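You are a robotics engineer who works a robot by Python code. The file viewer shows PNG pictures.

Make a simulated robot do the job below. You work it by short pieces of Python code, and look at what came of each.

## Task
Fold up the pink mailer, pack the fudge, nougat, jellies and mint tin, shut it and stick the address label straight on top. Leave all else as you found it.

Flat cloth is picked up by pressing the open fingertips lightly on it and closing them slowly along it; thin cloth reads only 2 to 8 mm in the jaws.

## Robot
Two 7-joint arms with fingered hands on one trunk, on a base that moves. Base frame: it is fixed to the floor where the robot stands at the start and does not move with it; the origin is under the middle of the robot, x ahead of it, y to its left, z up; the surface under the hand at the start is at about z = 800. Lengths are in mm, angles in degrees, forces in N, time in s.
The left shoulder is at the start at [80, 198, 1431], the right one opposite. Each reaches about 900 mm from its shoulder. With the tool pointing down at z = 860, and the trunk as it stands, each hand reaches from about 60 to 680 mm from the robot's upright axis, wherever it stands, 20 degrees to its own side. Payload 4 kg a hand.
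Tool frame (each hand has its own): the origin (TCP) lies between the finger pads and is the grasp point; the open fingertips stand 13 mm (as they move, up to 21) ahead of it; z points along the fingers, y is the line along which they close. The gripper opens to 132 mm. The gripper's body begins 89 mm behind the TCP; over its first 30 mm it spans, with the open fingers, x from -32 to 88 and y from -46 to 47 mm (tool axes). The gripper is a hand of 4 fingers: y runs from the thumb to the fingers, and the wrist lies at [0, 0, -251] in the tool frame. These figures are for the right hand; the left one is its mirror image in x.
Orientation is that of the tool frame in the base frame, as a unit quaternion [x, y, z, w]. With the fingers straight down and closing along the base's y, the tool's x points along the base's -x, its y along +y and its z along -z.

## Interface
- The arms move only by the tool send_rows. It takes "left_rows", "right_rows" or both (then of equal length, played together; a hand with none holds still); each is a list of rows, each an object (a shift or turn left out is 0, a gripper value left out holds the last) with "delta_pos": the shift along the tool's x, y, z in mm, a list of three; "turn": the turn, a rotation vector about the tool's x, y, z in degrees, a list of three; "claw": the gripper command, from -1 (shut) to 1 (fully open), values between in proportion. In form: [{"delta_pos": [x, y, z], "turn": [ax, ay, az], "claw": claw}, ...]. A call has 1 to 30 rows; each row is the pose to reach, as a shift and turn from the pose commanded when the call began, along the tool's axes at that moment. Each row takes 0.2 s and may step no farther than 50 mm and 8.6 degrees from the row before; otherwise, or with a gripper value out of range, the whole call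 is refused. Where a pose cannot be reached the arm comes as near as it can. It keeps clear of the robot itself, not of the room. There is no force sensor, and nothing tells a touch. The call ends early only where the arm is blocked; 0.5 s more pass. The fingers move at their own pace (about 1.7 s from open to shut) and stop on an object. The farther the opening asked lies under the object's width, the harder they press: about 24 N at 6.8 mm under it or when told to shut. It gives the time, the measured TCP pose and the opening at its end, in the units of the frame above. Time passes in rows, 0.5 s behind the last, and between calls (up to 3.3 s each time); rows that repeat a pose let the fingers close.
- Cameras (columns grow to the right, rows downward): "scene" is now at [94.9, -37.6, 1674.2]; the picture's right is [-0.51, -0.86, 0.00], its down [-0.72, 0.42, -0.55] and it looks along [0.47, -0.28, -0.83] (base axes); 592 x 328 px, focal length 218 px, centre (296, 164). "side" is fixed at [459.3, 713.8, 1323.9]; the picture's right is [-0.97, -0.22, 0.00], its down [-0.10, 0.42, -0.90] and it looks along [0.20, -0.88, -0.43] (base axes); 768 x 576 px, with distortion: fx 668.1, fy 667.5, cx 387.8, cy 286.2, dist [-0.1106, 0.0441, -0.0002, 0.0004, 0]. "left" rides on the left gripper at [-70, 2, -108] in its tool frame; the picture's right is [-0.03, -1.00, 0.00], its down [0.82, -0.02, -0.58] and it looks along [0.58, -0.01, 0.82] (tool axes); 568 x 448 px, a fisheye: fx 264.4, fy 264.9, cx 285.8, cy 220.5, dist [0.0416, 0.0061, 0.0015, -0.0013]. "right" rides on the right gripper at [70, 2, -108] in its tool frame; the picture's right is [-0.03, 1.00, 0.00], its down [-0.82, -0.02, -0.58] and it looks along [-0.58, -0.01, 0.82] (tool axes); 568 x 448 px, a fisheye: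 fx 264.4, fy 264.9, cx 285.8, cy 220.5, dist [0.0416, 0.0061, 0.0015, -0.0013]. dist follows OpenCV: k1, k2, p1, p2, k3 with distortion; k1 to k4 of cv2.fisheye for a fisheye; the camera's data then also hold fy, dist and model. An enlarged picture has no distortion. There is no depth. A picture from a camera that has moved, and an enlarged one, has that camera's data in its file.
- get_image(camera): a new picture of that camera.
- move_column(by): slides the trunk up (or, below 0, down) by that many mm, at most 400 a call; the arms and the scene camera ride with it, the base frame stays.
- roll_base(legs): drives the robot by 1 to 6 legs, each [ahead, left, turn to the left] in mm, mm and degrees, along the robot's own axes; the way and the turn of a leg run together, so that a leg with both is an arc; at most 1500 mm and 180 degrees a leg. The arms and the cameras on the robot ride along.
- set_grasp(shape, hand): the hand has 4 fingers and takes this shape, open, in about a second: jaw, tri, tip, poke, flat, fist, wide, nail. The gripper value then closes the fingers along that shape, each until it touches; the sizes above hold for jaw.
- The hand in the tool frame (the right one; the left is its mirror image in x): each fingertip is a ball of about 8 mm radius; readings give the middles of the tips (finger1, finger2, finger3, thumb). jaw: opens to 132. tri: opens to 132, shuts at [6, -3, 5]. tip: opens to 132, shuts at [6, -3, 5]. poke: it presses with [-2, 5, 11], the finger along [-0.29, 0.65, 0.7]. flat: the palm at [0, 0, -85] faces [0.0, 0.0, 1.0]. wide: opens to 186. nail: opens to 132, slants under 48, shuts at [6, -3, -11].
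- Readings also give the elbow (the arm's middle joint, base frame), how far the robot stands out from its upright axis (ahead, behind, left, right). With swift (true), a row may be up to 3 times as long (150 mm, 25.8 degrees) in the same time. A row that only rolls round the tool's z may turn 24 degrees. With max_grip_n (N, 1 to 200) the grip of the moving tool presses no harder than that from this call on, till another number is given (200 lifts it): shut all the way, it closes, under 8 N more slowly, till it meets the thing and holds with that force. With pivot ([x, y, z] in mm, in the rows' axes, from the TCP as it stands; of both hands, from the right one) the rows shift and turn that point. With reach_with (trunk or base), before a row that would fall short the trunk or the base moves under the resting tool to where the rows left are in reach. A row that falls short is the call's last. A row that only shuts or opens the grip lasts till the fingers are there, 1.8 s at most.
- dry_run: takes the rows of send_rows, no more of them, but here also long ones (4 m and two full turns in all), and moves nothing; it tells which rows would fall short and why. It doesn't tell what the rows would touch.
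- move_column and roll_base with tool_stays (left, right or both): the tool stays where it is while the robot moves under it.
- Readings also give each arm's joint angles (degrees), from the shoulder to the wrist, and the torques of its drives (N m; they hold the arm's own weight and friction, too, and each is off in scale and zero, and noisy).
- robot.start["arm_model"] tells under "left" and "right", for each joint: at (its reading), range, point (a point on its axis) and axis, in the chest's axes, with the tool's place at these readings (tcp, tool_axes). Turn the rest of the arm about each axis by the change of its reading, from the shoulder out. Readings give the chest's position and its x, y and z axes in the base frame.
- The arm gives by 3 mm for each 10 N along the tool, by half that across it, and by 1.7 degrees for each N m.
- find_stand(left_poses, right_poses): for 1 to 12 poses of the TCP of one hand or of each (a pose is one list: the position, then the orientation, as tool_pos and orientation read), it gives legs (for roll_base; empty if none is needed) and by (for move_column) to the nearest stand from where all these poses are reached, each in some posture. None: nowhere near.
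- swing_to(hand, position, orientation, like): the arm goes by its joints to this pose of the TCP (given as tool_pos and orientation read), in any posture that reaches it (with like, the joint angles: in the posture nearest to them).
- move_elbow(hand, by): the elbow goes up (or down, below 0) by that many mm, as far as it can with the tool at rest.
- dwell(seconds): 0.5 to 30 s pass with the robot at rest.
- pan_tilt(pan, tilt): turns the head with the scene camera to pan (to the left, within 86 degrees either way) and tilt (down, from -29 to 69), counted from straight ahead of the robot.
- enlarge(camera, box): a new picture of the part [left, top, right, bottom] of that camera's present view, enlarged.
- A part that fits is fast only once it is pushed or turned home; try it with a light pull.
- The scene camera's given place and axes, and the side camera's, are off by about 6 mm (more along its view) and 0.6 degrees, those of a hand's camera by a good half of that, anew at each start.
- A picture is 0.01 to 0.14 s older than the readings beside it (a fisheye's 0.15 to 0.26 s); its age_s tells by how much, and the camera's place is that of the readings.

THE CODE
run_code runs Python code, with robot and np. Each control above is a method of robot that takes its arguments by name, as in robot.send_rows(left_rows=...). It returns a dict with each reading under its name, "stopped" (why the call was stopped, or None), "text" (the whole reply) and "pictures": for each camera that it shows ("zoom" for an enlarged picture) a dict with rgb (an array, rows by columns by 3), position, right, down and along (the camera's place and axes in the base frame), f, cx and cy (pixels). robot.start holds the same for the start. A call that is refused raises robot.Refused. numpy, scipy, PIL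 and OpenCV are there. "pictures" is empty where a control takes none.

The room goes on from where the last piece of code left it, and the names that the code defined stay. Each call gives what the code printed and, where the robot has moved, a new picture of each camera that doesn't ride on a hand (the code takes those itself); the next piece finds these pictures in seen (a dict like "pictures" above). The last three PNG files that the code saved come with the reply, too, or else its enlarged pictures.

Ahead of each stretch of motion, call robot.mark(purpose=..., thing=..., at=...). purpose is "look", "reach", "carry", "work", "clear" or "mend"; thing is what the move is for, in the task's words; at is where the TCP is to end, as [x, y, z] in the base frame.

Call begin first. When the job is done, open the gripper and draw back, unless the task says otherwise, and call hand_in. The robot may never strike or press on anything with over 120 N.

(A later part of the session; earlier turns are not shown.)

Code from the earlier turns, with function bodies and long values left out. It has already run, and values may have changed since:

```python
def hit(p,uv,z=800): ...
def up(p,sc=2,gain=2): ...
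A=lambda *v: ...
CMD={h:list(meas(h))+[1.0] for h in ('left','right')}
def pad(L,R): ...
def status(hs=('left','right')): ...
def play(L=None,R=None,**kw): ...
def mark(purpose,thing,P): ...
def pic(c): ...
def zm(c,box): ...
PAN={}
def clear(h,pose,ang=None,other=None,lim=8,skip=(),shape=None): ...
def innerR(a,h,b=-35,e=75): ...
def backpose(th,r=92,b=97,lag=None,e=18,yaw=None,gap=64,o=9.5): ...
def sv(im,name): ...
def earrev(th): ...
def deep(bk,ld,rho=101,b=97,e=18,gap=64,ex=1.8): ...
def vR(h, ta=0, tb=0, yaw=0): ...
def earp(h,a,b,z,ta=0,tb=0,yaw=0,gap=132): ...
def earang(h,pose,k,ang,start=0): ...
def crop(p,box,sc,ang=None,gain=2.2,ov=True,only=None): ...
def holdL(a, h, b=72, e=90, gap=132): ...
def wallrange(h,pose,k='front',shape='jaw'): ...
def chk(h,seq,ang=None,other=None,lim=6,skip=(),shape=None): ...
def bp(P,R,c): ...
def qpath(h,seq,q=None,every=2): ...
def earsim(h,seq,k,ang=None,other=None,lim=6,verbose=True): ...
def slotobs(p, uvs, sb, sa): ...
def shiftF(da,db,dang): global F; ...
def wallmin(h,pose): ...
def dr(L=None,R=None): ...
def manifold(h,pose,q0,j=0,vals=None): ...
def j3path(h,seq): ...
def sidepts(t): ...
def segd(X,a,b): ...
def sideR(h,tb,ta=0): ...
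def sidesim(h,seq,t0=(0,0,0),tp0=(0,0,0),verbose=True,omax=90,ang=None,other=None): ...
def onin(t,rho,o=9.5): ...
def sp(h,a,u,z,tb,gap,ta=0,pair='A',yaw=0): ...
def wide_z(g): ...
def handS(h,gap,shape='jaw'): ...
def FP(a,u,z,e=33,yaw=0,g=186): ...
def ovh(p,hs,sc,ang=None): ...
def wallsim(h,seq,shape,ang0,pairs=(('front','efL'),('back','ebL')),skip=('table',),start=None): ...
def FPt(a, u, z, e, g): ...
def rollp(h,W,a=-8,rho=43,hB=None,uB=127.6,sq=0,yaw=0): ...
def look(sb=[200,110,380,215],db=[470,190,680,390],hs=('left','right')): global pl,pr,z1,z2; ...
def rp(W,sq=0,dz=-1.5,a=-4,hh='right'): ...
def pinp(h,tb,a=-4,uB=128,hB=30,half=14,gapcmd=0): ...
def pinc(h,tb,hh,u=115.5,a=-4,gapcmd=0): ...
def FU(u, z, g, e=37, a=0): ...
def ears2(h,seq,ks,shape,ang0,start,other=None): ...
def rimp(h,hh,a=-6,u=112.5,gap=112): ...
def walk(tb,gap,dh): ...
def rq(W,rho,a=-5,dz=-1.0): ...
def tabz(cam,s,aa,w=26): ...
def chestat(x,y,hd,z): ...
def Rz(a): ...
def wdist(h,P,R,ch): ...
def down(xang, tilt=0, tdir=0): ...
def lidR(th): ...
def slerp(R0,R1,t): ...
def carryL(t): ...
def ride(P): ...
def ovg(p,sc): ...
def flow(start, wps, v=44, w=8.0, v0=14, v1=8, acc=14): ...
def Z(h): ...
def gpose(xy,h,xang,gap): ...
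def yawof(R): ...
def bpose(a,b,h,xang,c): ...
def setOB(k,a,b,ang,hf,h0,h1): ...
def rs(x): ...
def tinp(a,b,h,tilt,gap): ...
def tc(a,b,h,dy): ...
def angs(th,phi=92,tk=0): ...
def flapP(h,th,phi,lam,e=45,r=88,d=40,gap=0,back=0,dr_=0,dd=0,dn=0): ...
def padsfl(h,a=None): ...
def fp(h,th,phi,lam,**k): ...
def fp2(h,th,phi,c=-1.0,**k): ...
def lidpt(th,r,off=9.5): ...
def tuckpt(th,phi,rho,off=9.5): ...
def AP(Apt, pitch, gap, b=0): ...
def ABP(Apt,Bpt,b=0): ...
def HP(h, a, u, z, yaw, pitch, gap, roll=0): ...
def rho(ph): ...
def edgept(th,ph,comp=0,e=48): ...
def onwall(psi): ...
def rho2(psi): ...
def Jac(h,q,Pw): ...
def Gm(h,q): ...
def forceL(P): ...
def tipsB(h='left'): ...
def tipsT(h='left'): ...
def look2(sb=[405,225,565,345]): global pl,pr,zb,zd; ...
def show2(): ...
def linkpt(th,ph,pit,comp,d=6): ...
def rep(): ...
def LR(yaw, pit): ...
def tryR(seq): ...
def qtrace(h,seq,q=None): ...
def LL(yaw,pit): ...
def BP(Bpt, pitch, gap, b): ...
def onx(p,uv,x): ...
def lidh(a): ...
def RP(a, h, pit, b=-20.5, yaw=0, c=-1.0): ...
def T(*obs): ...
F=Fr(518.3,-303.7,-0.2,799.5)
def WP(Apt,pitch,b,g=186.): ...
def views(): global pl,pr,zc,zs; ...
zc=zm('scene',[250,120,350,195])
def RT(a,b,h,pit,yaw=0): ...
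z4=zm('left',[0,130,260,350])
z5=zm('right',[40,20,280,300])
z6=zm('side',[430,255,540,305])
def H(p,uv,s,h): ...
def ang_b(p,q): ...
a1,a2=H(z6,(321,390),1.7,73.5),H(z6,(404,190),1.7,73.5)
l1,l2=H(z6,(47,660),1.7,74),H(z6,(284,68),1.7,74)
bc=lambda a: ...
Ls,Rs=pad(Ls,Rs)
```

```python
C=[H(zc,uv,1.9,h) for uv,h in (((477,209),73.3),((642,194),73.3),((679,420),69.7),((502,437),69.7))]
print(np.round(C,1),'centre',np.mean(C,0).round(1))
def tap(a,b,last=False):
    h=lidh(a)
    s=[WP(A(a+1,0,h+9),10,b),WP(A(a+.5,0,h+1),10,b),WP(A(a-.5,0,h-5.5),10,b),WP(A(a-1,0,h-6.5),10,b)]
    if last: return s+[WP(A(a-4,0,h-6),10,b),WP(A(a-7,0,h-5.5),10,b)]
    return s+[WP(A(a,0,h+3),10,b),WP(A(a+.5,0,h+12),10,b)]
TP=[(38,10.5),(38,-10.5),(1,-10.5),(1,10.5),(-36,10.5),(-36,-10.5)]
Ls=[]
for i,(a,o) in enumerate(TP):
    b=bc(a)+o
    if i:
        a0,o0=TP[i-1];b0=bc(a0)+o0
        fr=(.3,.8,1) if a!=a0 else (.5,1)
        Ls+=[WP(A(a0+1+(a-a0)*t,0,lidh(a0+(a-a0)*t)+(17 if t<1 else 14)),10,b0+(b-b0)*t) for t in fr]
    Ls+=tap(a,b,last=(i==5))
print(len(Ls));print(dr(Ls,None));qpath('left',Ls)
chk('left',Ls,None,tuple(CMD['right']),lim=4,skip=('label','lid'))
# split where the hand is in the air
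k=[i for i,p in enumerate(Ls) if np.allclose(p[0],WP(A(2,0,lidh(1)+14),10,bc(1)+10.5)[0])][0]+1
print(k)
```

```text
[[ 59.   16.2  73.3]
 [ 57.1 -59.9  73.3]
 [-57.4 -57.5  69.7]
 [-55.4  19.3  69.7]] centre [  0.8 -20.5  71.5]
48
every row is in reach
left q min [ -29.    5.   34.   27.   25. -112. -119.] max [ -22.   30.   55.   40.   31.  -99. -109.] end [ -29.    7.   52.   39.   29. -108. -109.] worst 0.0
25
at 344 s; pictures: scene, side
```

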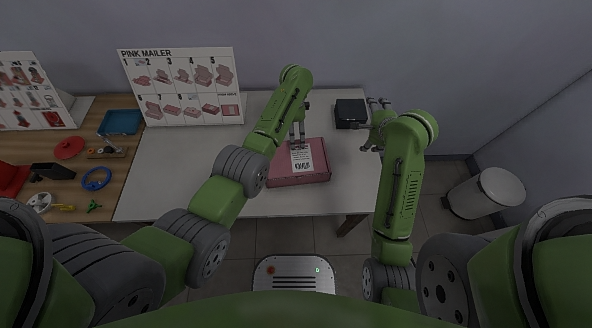

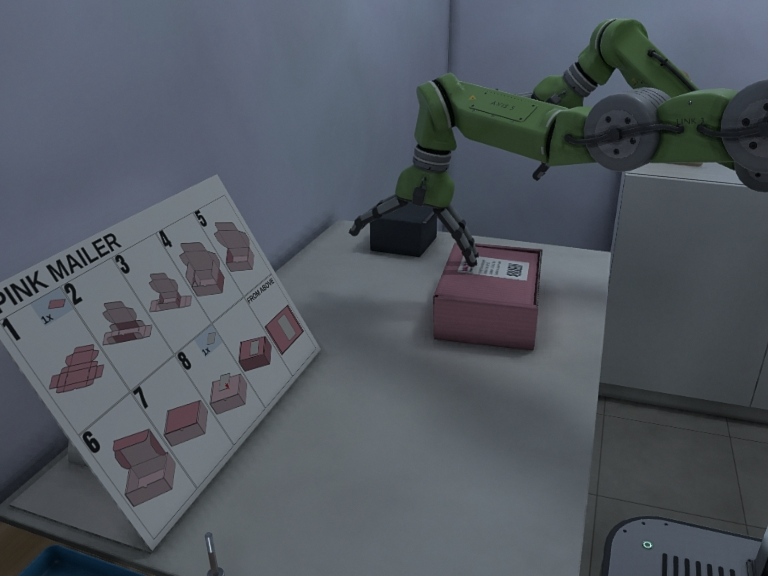

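```python
mark('work','address label',Ls[20][0])
play(Ls[:21],None);status(('left',));forceL(F.w(A(1,-30,72)))
views()
```

```text
NOTE ["left joints allow a turn about the tool's z of: [60.0, -290.0]"]
left tcp [102.4 -31.9  77.5] err [ 0.7 -1.   7.8] rot err [-0.4  2.3 -0.2] gap 185.5 q [-25.2, 21.2, 43.6, 29.6, 29.7, -106.0, -114.0]
    tips [[-1.8, -13.2, 77.6], [-1.1, -49.6, 76.3], [202.0, -49.9, 103.7], [200.4, -13.1, 105.3]] 
    tool [[-18.3, 103.3, -14.2], [18.1, 102.7, -12.6], [17.7, -102.3, -12.5], [-19.1, -100.8, -14.5]] tq [-1.94, 7.76, 7.7, 1.99, 0.09, 0.13, 0.05]
clock 348.5 chest [33.0, -229.5, 1336.6]
L force on box [ -3.4  -0.8 -14.9] res [ 0.4  -1.34  3.3  -0.76  0.11  0.1   0.05]
at 348 s; pictures: scene, side, a.png, b.png, c.png
```

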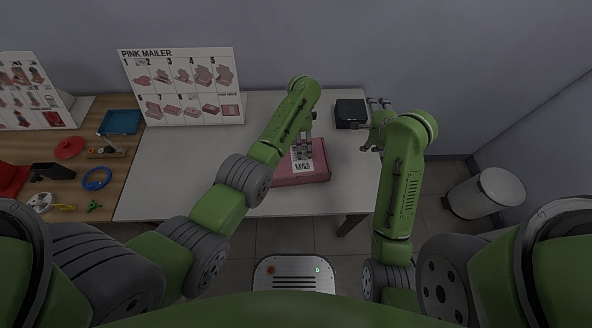

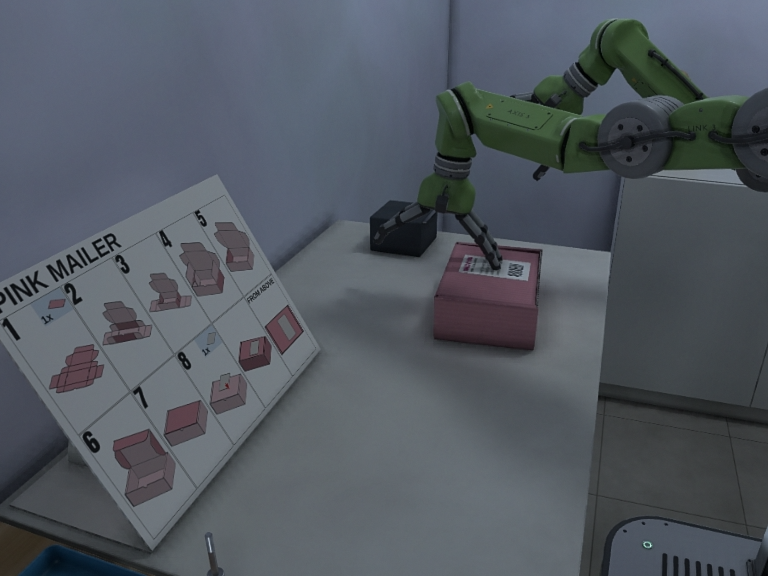

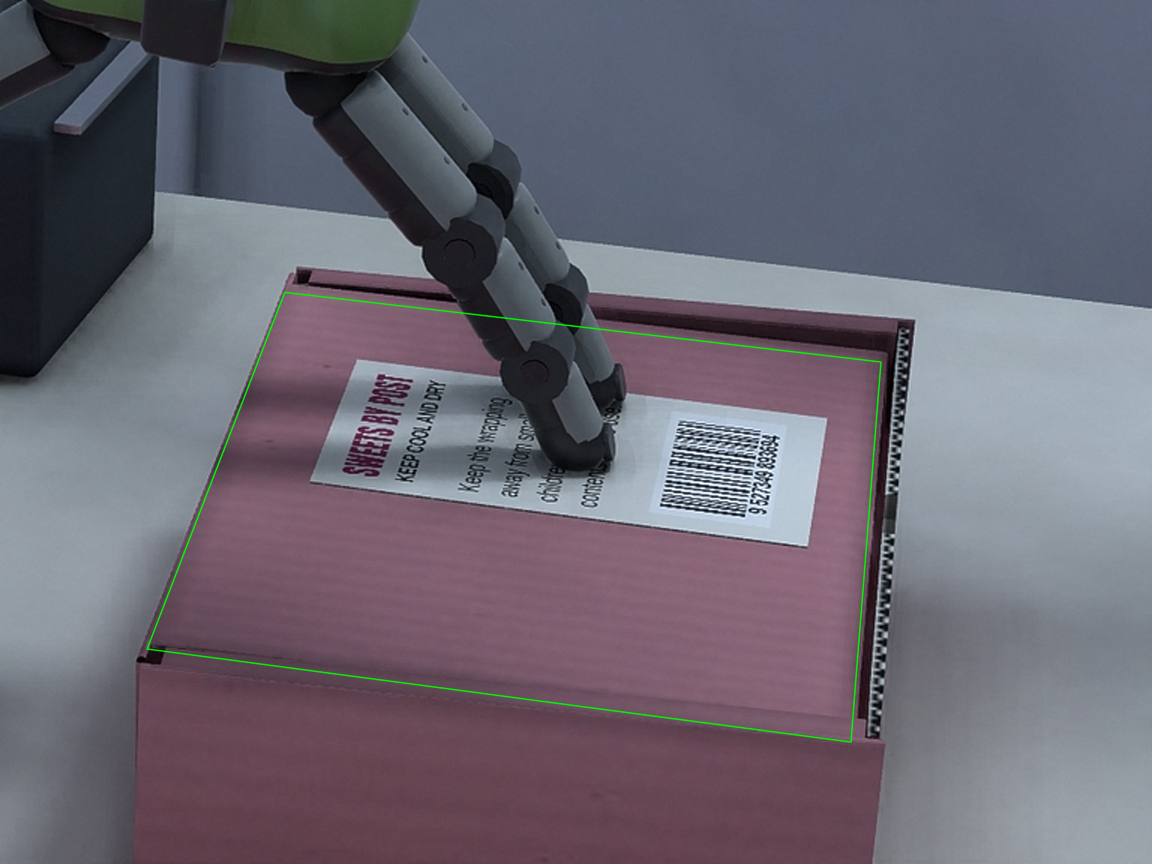

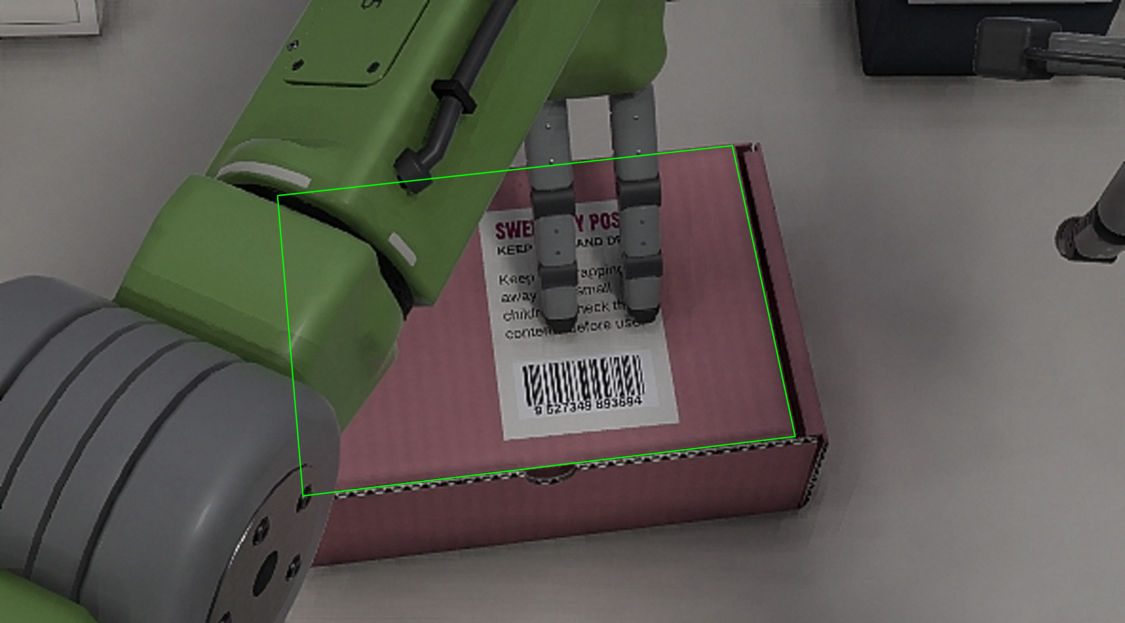

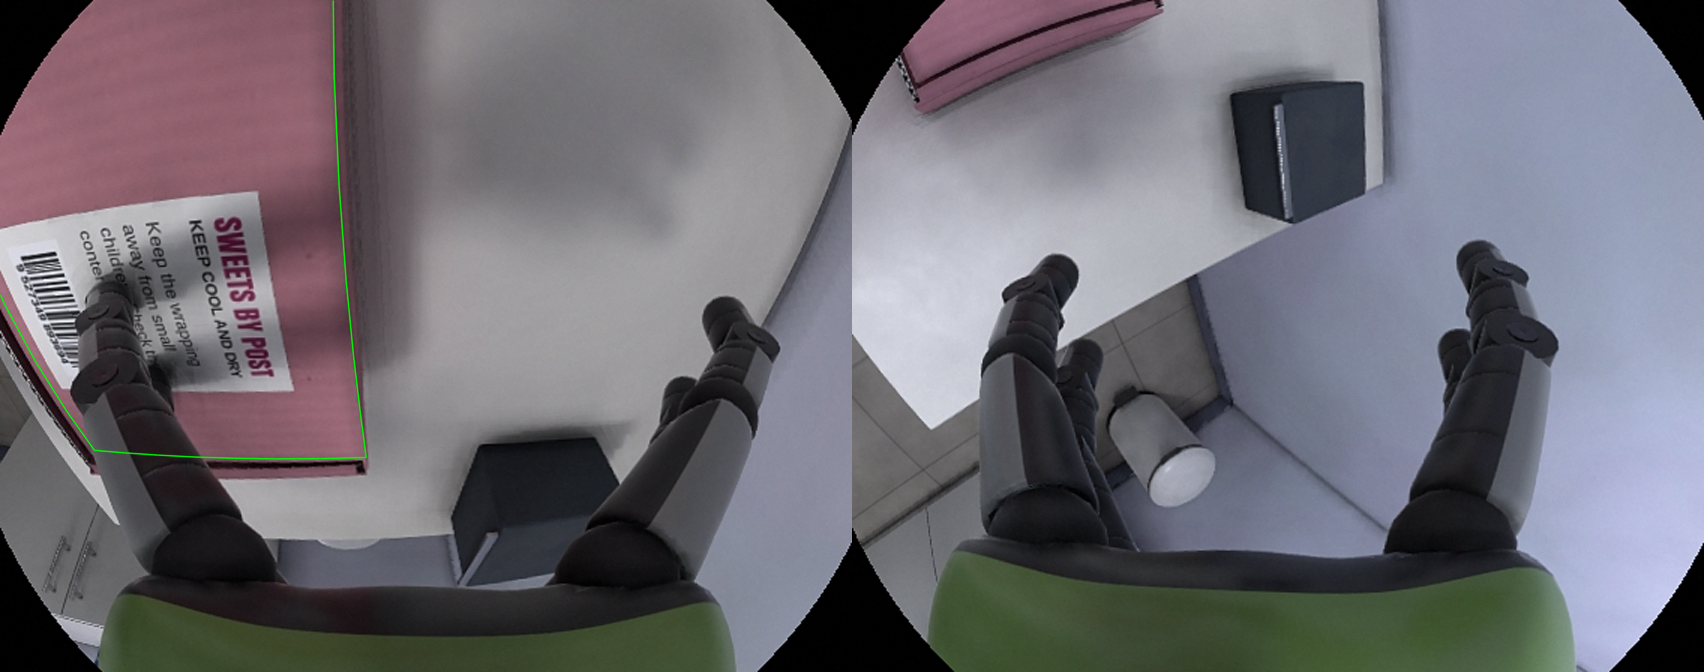

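```python
L2=Ls[21:-2]+[WP(A(-38.5,0,lidh(-36)-6.5),10,bc(-36)-10.5)]
mark('work','address label',L2[-1][0])
play(L2,None);status(('left',));forceL(F.w(A(-37,-30,71)))
views()
```

```text
NOTE ["left joints allow a turn about the tool's z of: [60.0, -280.0]"]
left tcp [ 63.2 -31.4  77.9] err [ 0.  -1.5  9.4] rot err [-0.5  2.4 -0.1] gap 185.3 q [-27.4, 10.4, 52.2, 34.5, 31.7, -110.2, -109.9]
    tips [[-39.9, -13.0, 76.1], [-38.8, -49.1, 76.3], [162.9, -49.0, 104.0], [161.2, -12.2, 105.5]] 
    tool [[-18.3, 102.4, -12.0], [17.8, 101.3, -11.8], [17.7, -102.3, -12.5], [-19.1, -100.8, -14.5]] tq [-0.61, 6.14, 6.9, 1.34, -0.09, 0.1, 0.07]
clock 354.2 chest [31.4, -229.9, 1336.3]
L force on box [ -1.9  -0.2 -17.5] res [-0.25 -1.49  3.21 -0.54 -0.17  0.1  -0.04]
at 354 s; pictures: scene, side, a.png, b.png, c.png
```

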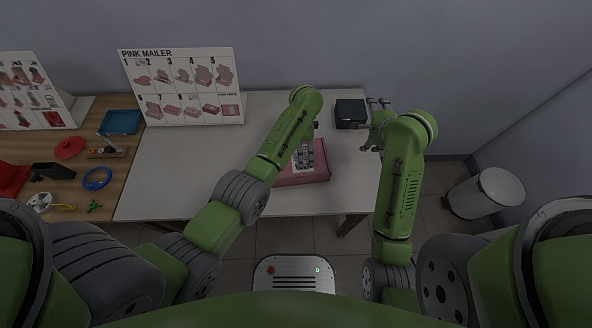

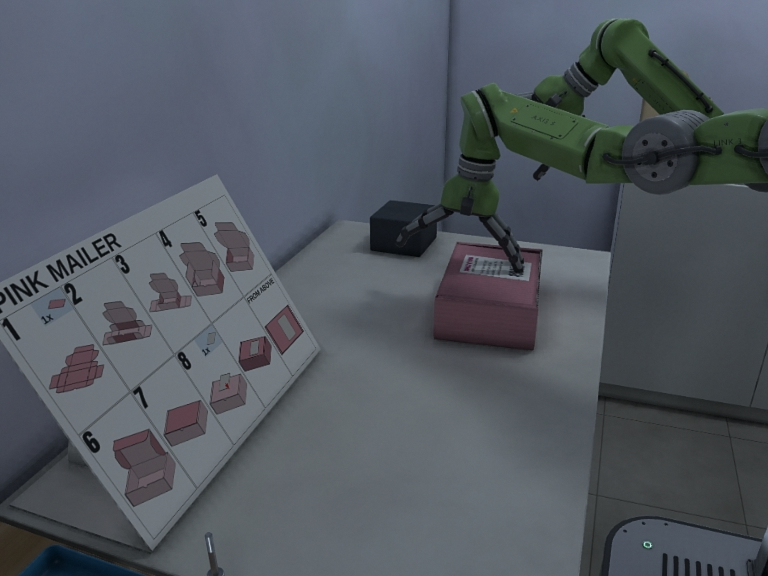

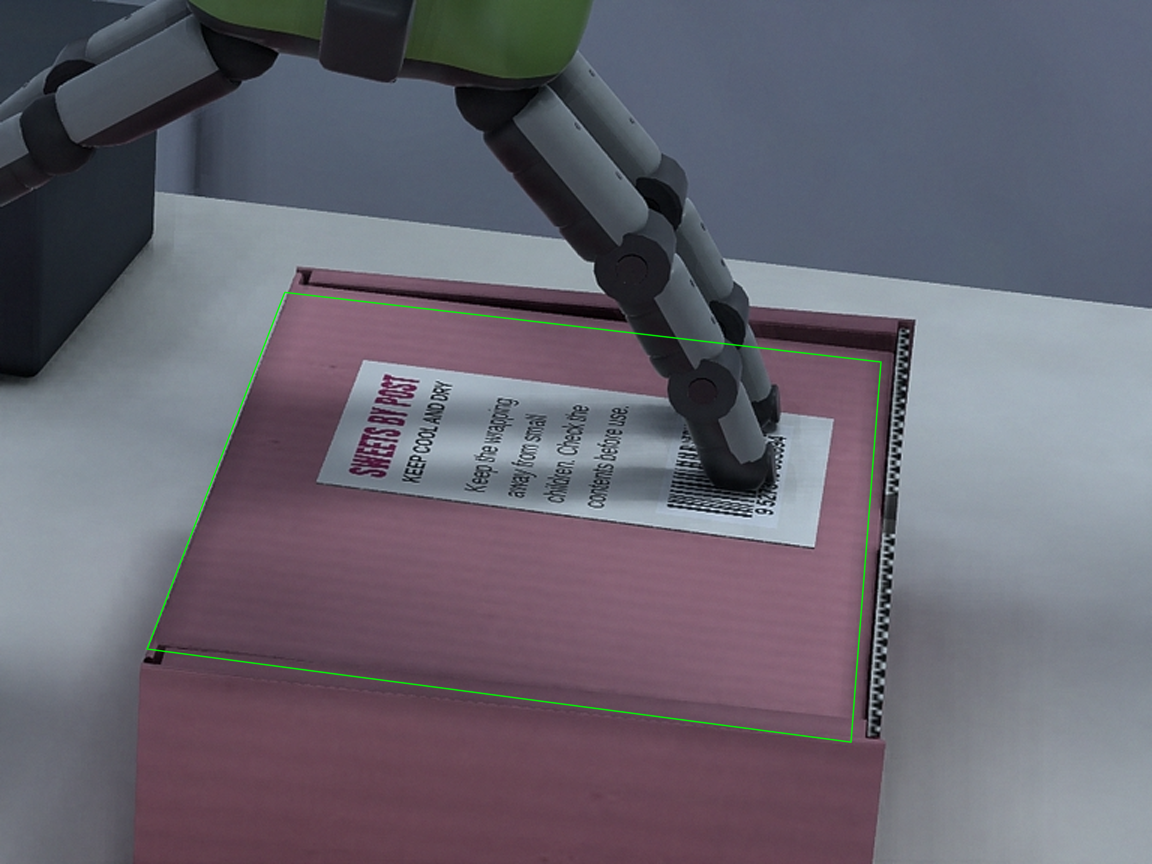

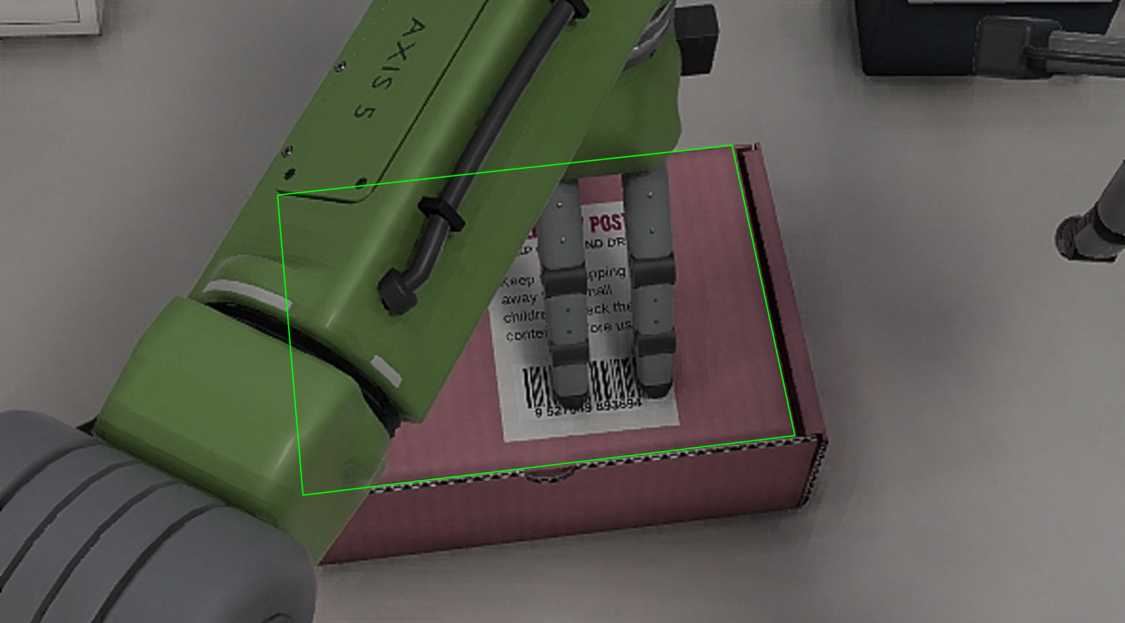

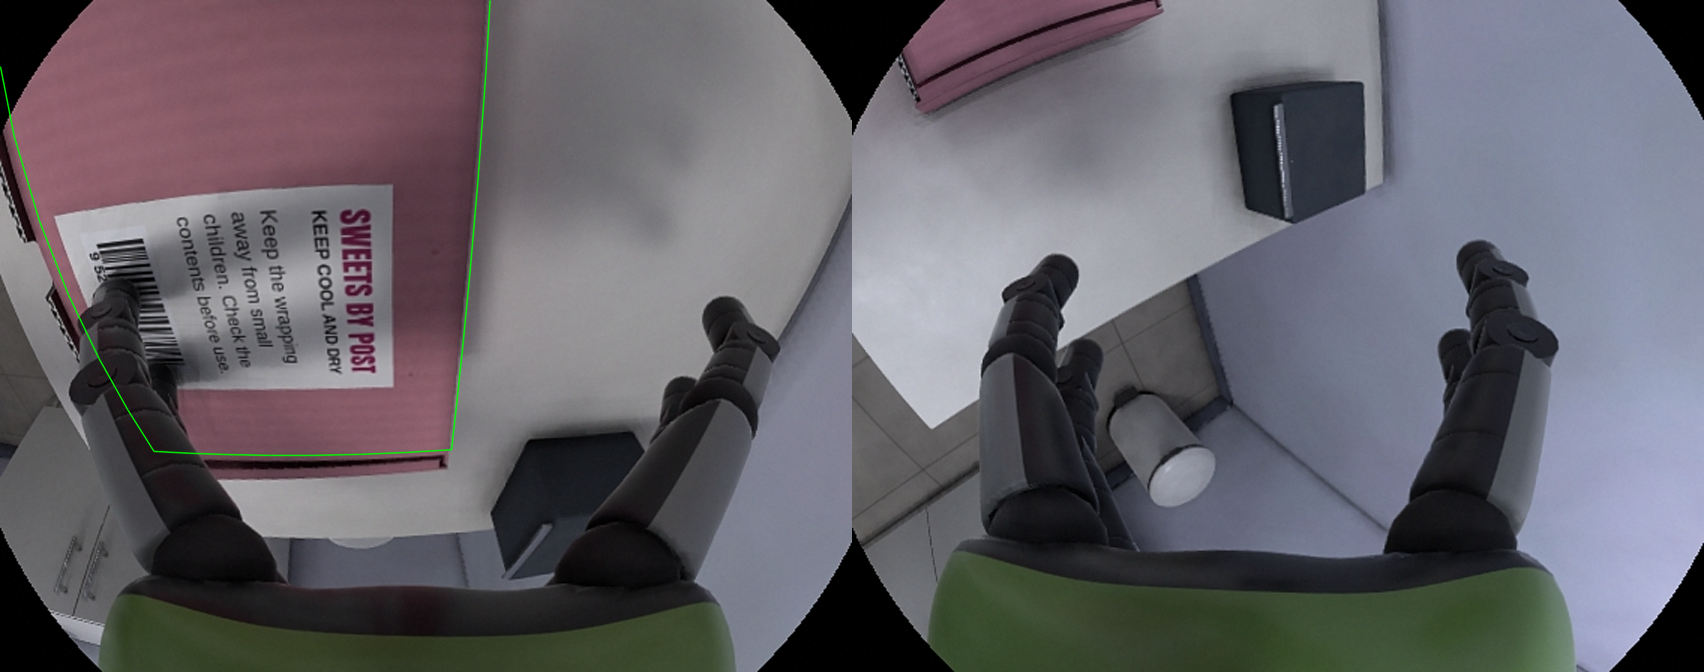

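```python
b0=bc(-36)-10.5
L3=[WP(A(-38,0,72),10,b0),WP(A(-37.5,0,83),10,b0)]
L3+=flow(L3[-1],[WP(A(-39,0,110),10,b0+3),WP(A(-60,0,180),12,50),WP(A(-110,0,235),15,210)],v=42,w=6,v0=14,v1=10,acc=12)
print(len(L3),dr(L3,None));qpath('left',L3)
bad=[(i,c) for i,c in ((i,clear('left',p,None,other=tuple(CMD['right']),lim=40,skip=('label',)+tuple(PAN))) for i,p in enumerate(L3)) if c];print(bad)
if not bad:
    mark('clear','pink mailer',L3[-1][0])
    play(L3,None);status()
    zs=zm('side',[405,225,585,365]);zc=zm('scene',[250,120,350,195]);zf=zm('scene',[90,30,420,240])
    sv(up(zs,1.5,1.6),'a.png');sv(up(zc,2,1.4),'b.png');sv(up(zf,2,1.4),'c.png')
```

```text
12 every row is in reach
left q min [ -28.  -39.   53.   37.   29. -148. -112.] max [  -1.    8.   92.   75.   58. -109. -105.] end [  -1.  -39.   92.   75.   58. -148. -112.] worst 0.0
[]
NOTE ["left joints allow a turn about the tool's z of: [70.0, -280.0]"]
left tcp [ -8.3 211.8 249.2] err [0.8 1.8 0.5] rot err [-0.   0.1 -0.3] gap 184.8 q [-1.2, -42.0, 96.2, 71.6, 55.1, -144.5, -115.3]
    tips [[-109.2, 230.5, 235.0], [-108.0, 194.8, 233.9], [87.2, 193.6, 287.5], [85.5, 230.4, 289.1]] 
    tool [[-18.2, 101.2, -12.2], [17.5, 100.2, -10.8], [17.7, -102.3, -12.5], [-19.1, -100.8, -14.5]] tq [-0.72, 6.06, 17.36, 4.93, 0.03, -0.08, 0.05]
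right tcp [  -7.3 -231.8  238.2] err [ 2.7  3.2 -1.8] rot err [0.2 0.2 0.1] gap 131.6 q [6.3, -35.1, 60.9, 102.8, 34.4, -105.0, 31.7]
    tips [[54.0, -226.3, 284.0], [46.0, -261.8, 283.2], [-62.1, -239.3, 184.9], [-54.5, -203.6, 186.1]] 
    tool [[18.2, 74.4, 5.0], [-18.2, 73.5, 5.2], [-18.8, -74.3, 5.1], [17.7, -73.5, 4.3]] tq [0.17, 5.83, 8.1, 4.44, 0.09, 0.48, 0.06]
clock 357.2 chest [30.8, -229.0, 1336.8]
at 357 s; pictures: scene, side, a.png, b.png, c.png
```

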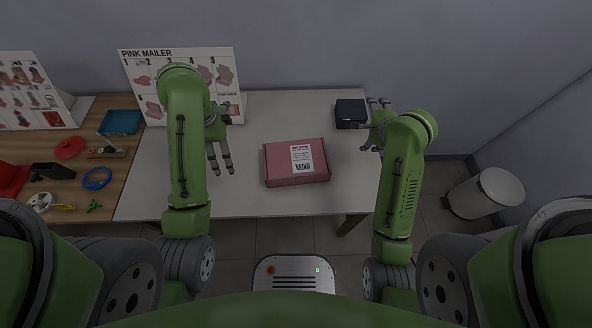

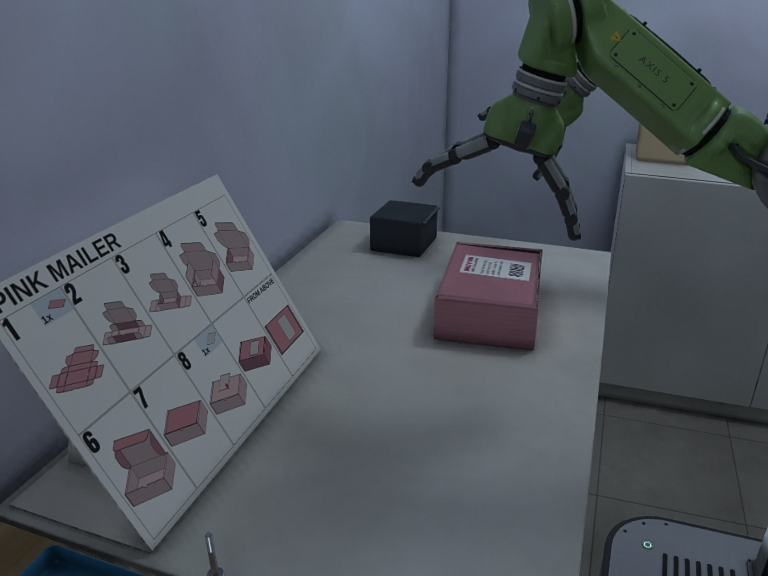

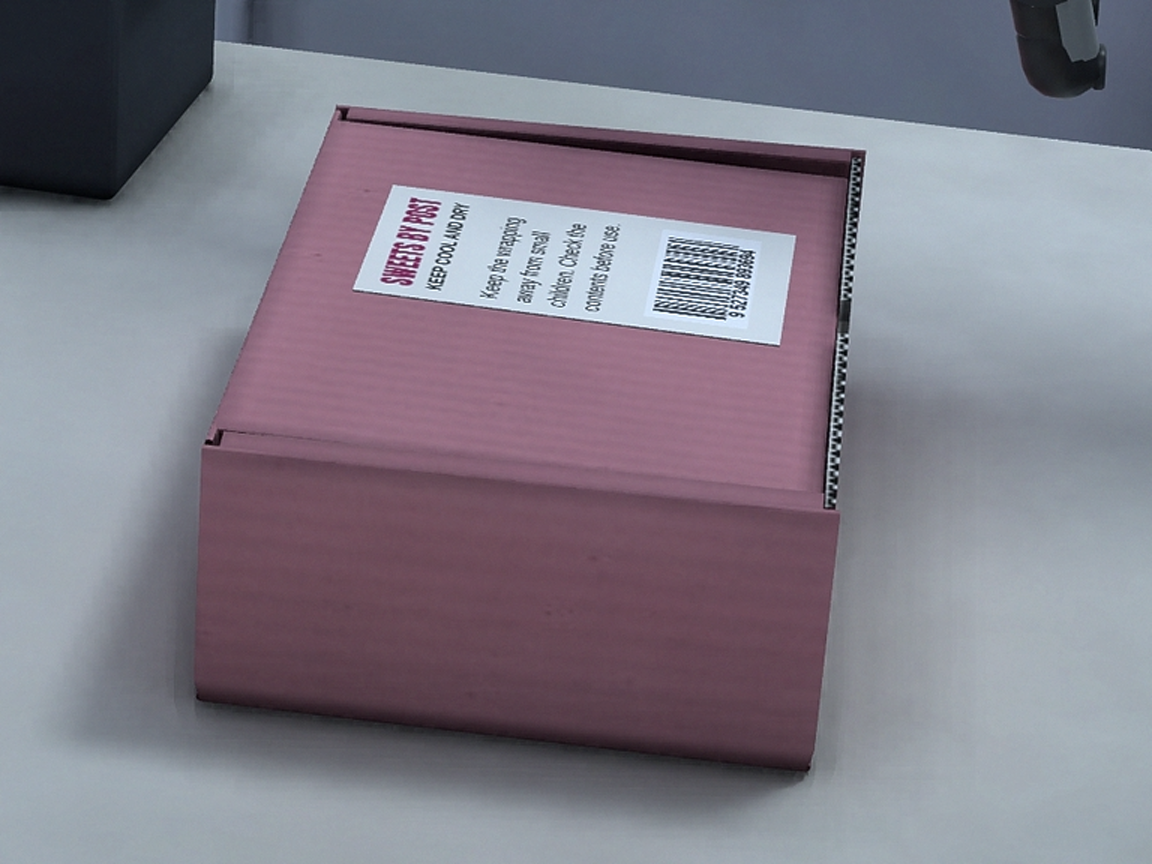

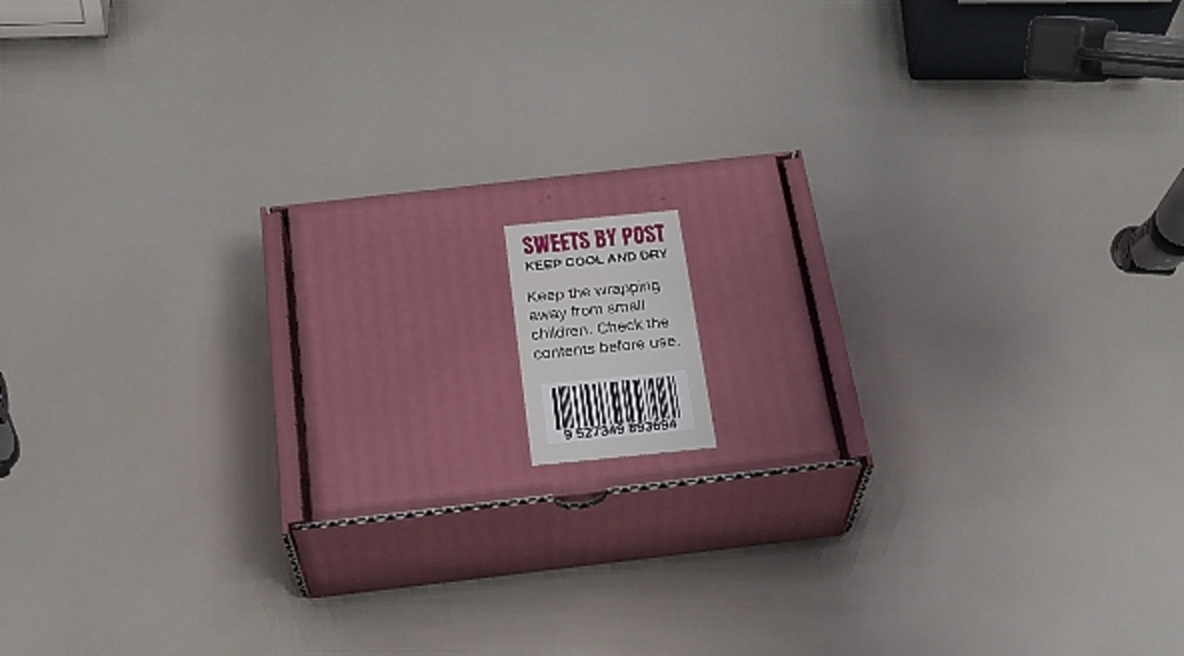

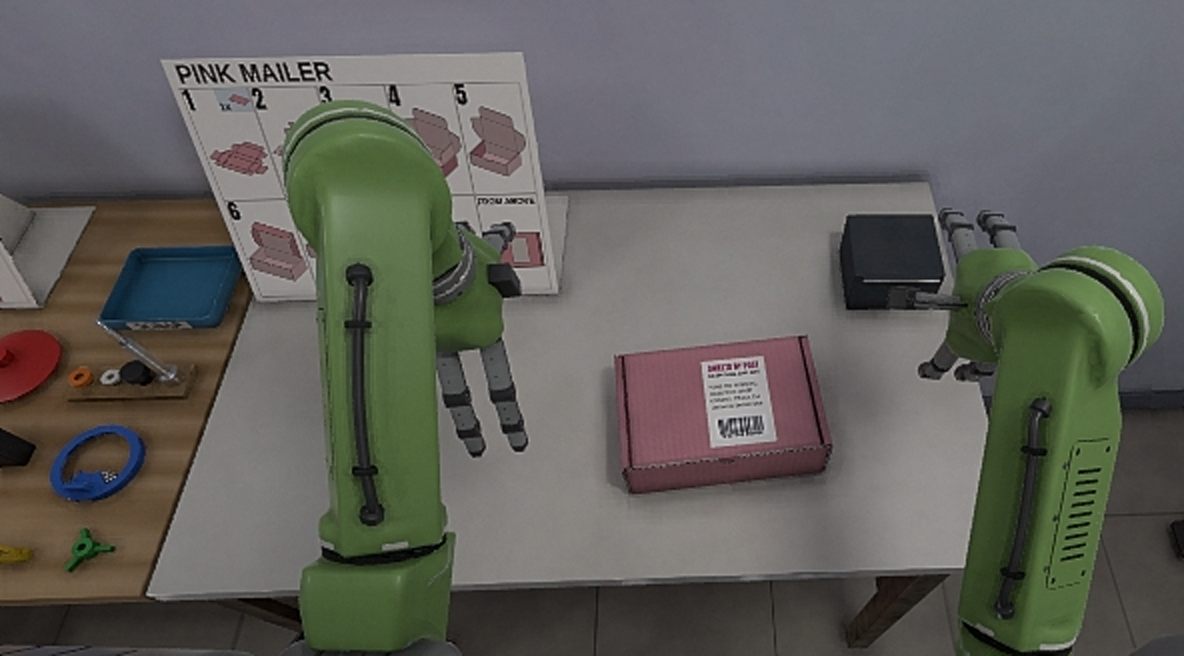

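```python
C=np.array([H(zc,uv,2,h) for uv,h in (((504,225),73.3),((679,210),73.3),((717,447),69.7),((533,465),69.7))])
l1,l2=H(zc,(289,207),2,74),H(zc,(777,156),2,74);f1,f2=H(zc,(292,525),2,72),H(zc,(858,461),2,72)
print(C.round(1),'centre',C.mean(0).round(1))
print('label far/near',round(ang_b(C[0],C[1]),2),round(ang_b(C[3],C[2]),2),'lid hinge',round(ang_b(l1,l2),2),'front wall',round(ang_b(f1,f2),2))
s0=robot.start['pictures']['side']['rgb'];s1=pic('side')['rgb']
sv(np.hstack([np.clip(s0*1.5,0,255),np.clip(s1*1.5,0,255)]).astype(np.uint8),'a.png')
zb_=zm('side',[225,265,325,415]);sv(up(zb_,1.4,1.7),'b.png')
sv(np.vstack([up(robot.start['pictures']['scene'],2,1.4),up(pic('scene'),2,1.4)]),'c.png')
```

```text
[[ 55.8  16.4  73.3]
 [ 53.5 -60.2  73.3]
 [-60.3 -57.4  69.7]
 [-58.5  18.4  69.7]] centre [ -2.4 -20.7  71.5]
label far/near -1.71 -1.36 lid hinge -0.36 front wall -0.47
at 357 s; pictures: a.png, b.png, c.png
```

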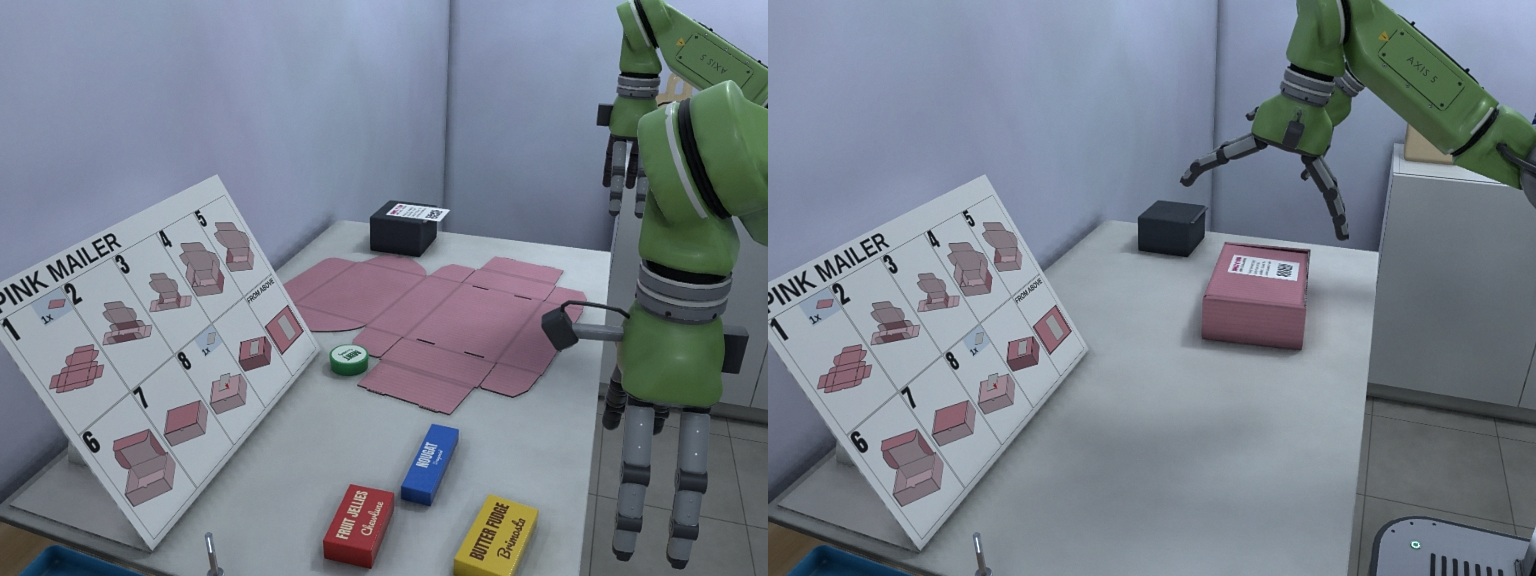

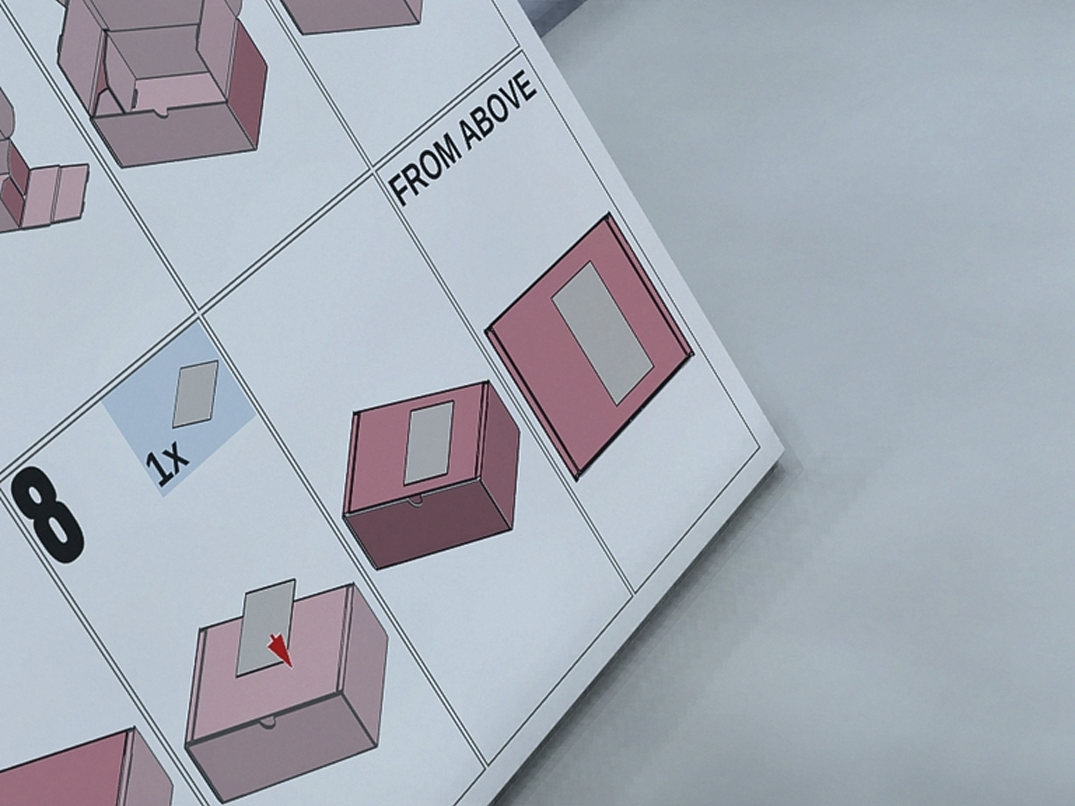

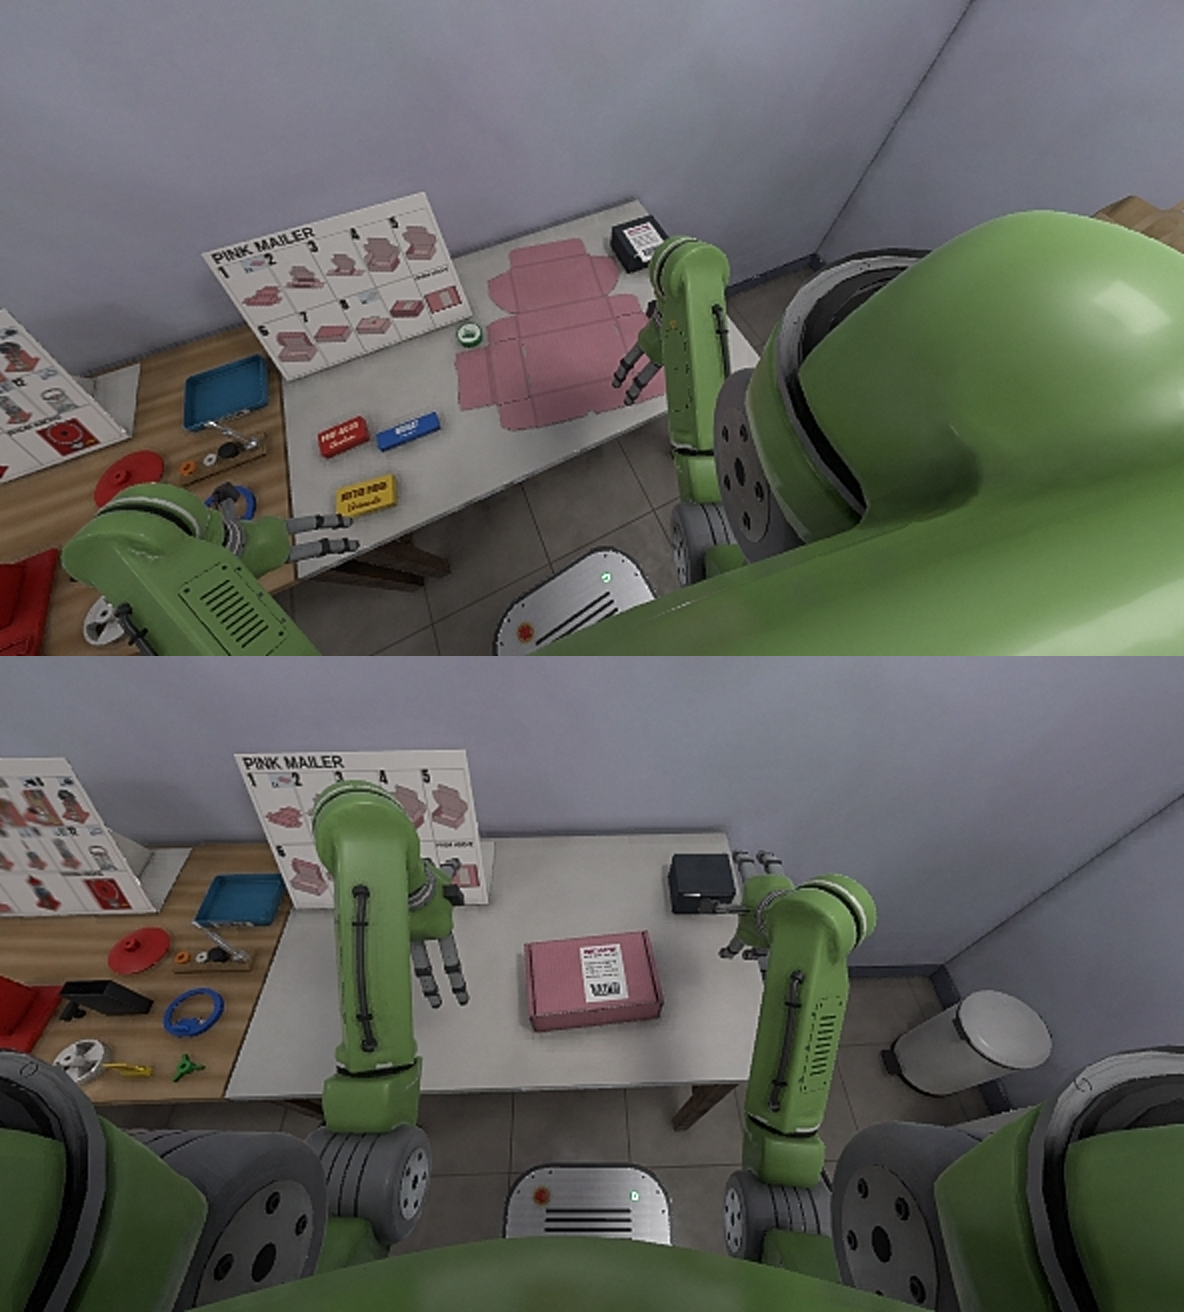

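Request:
hand_in()

```text
Handed in.
```

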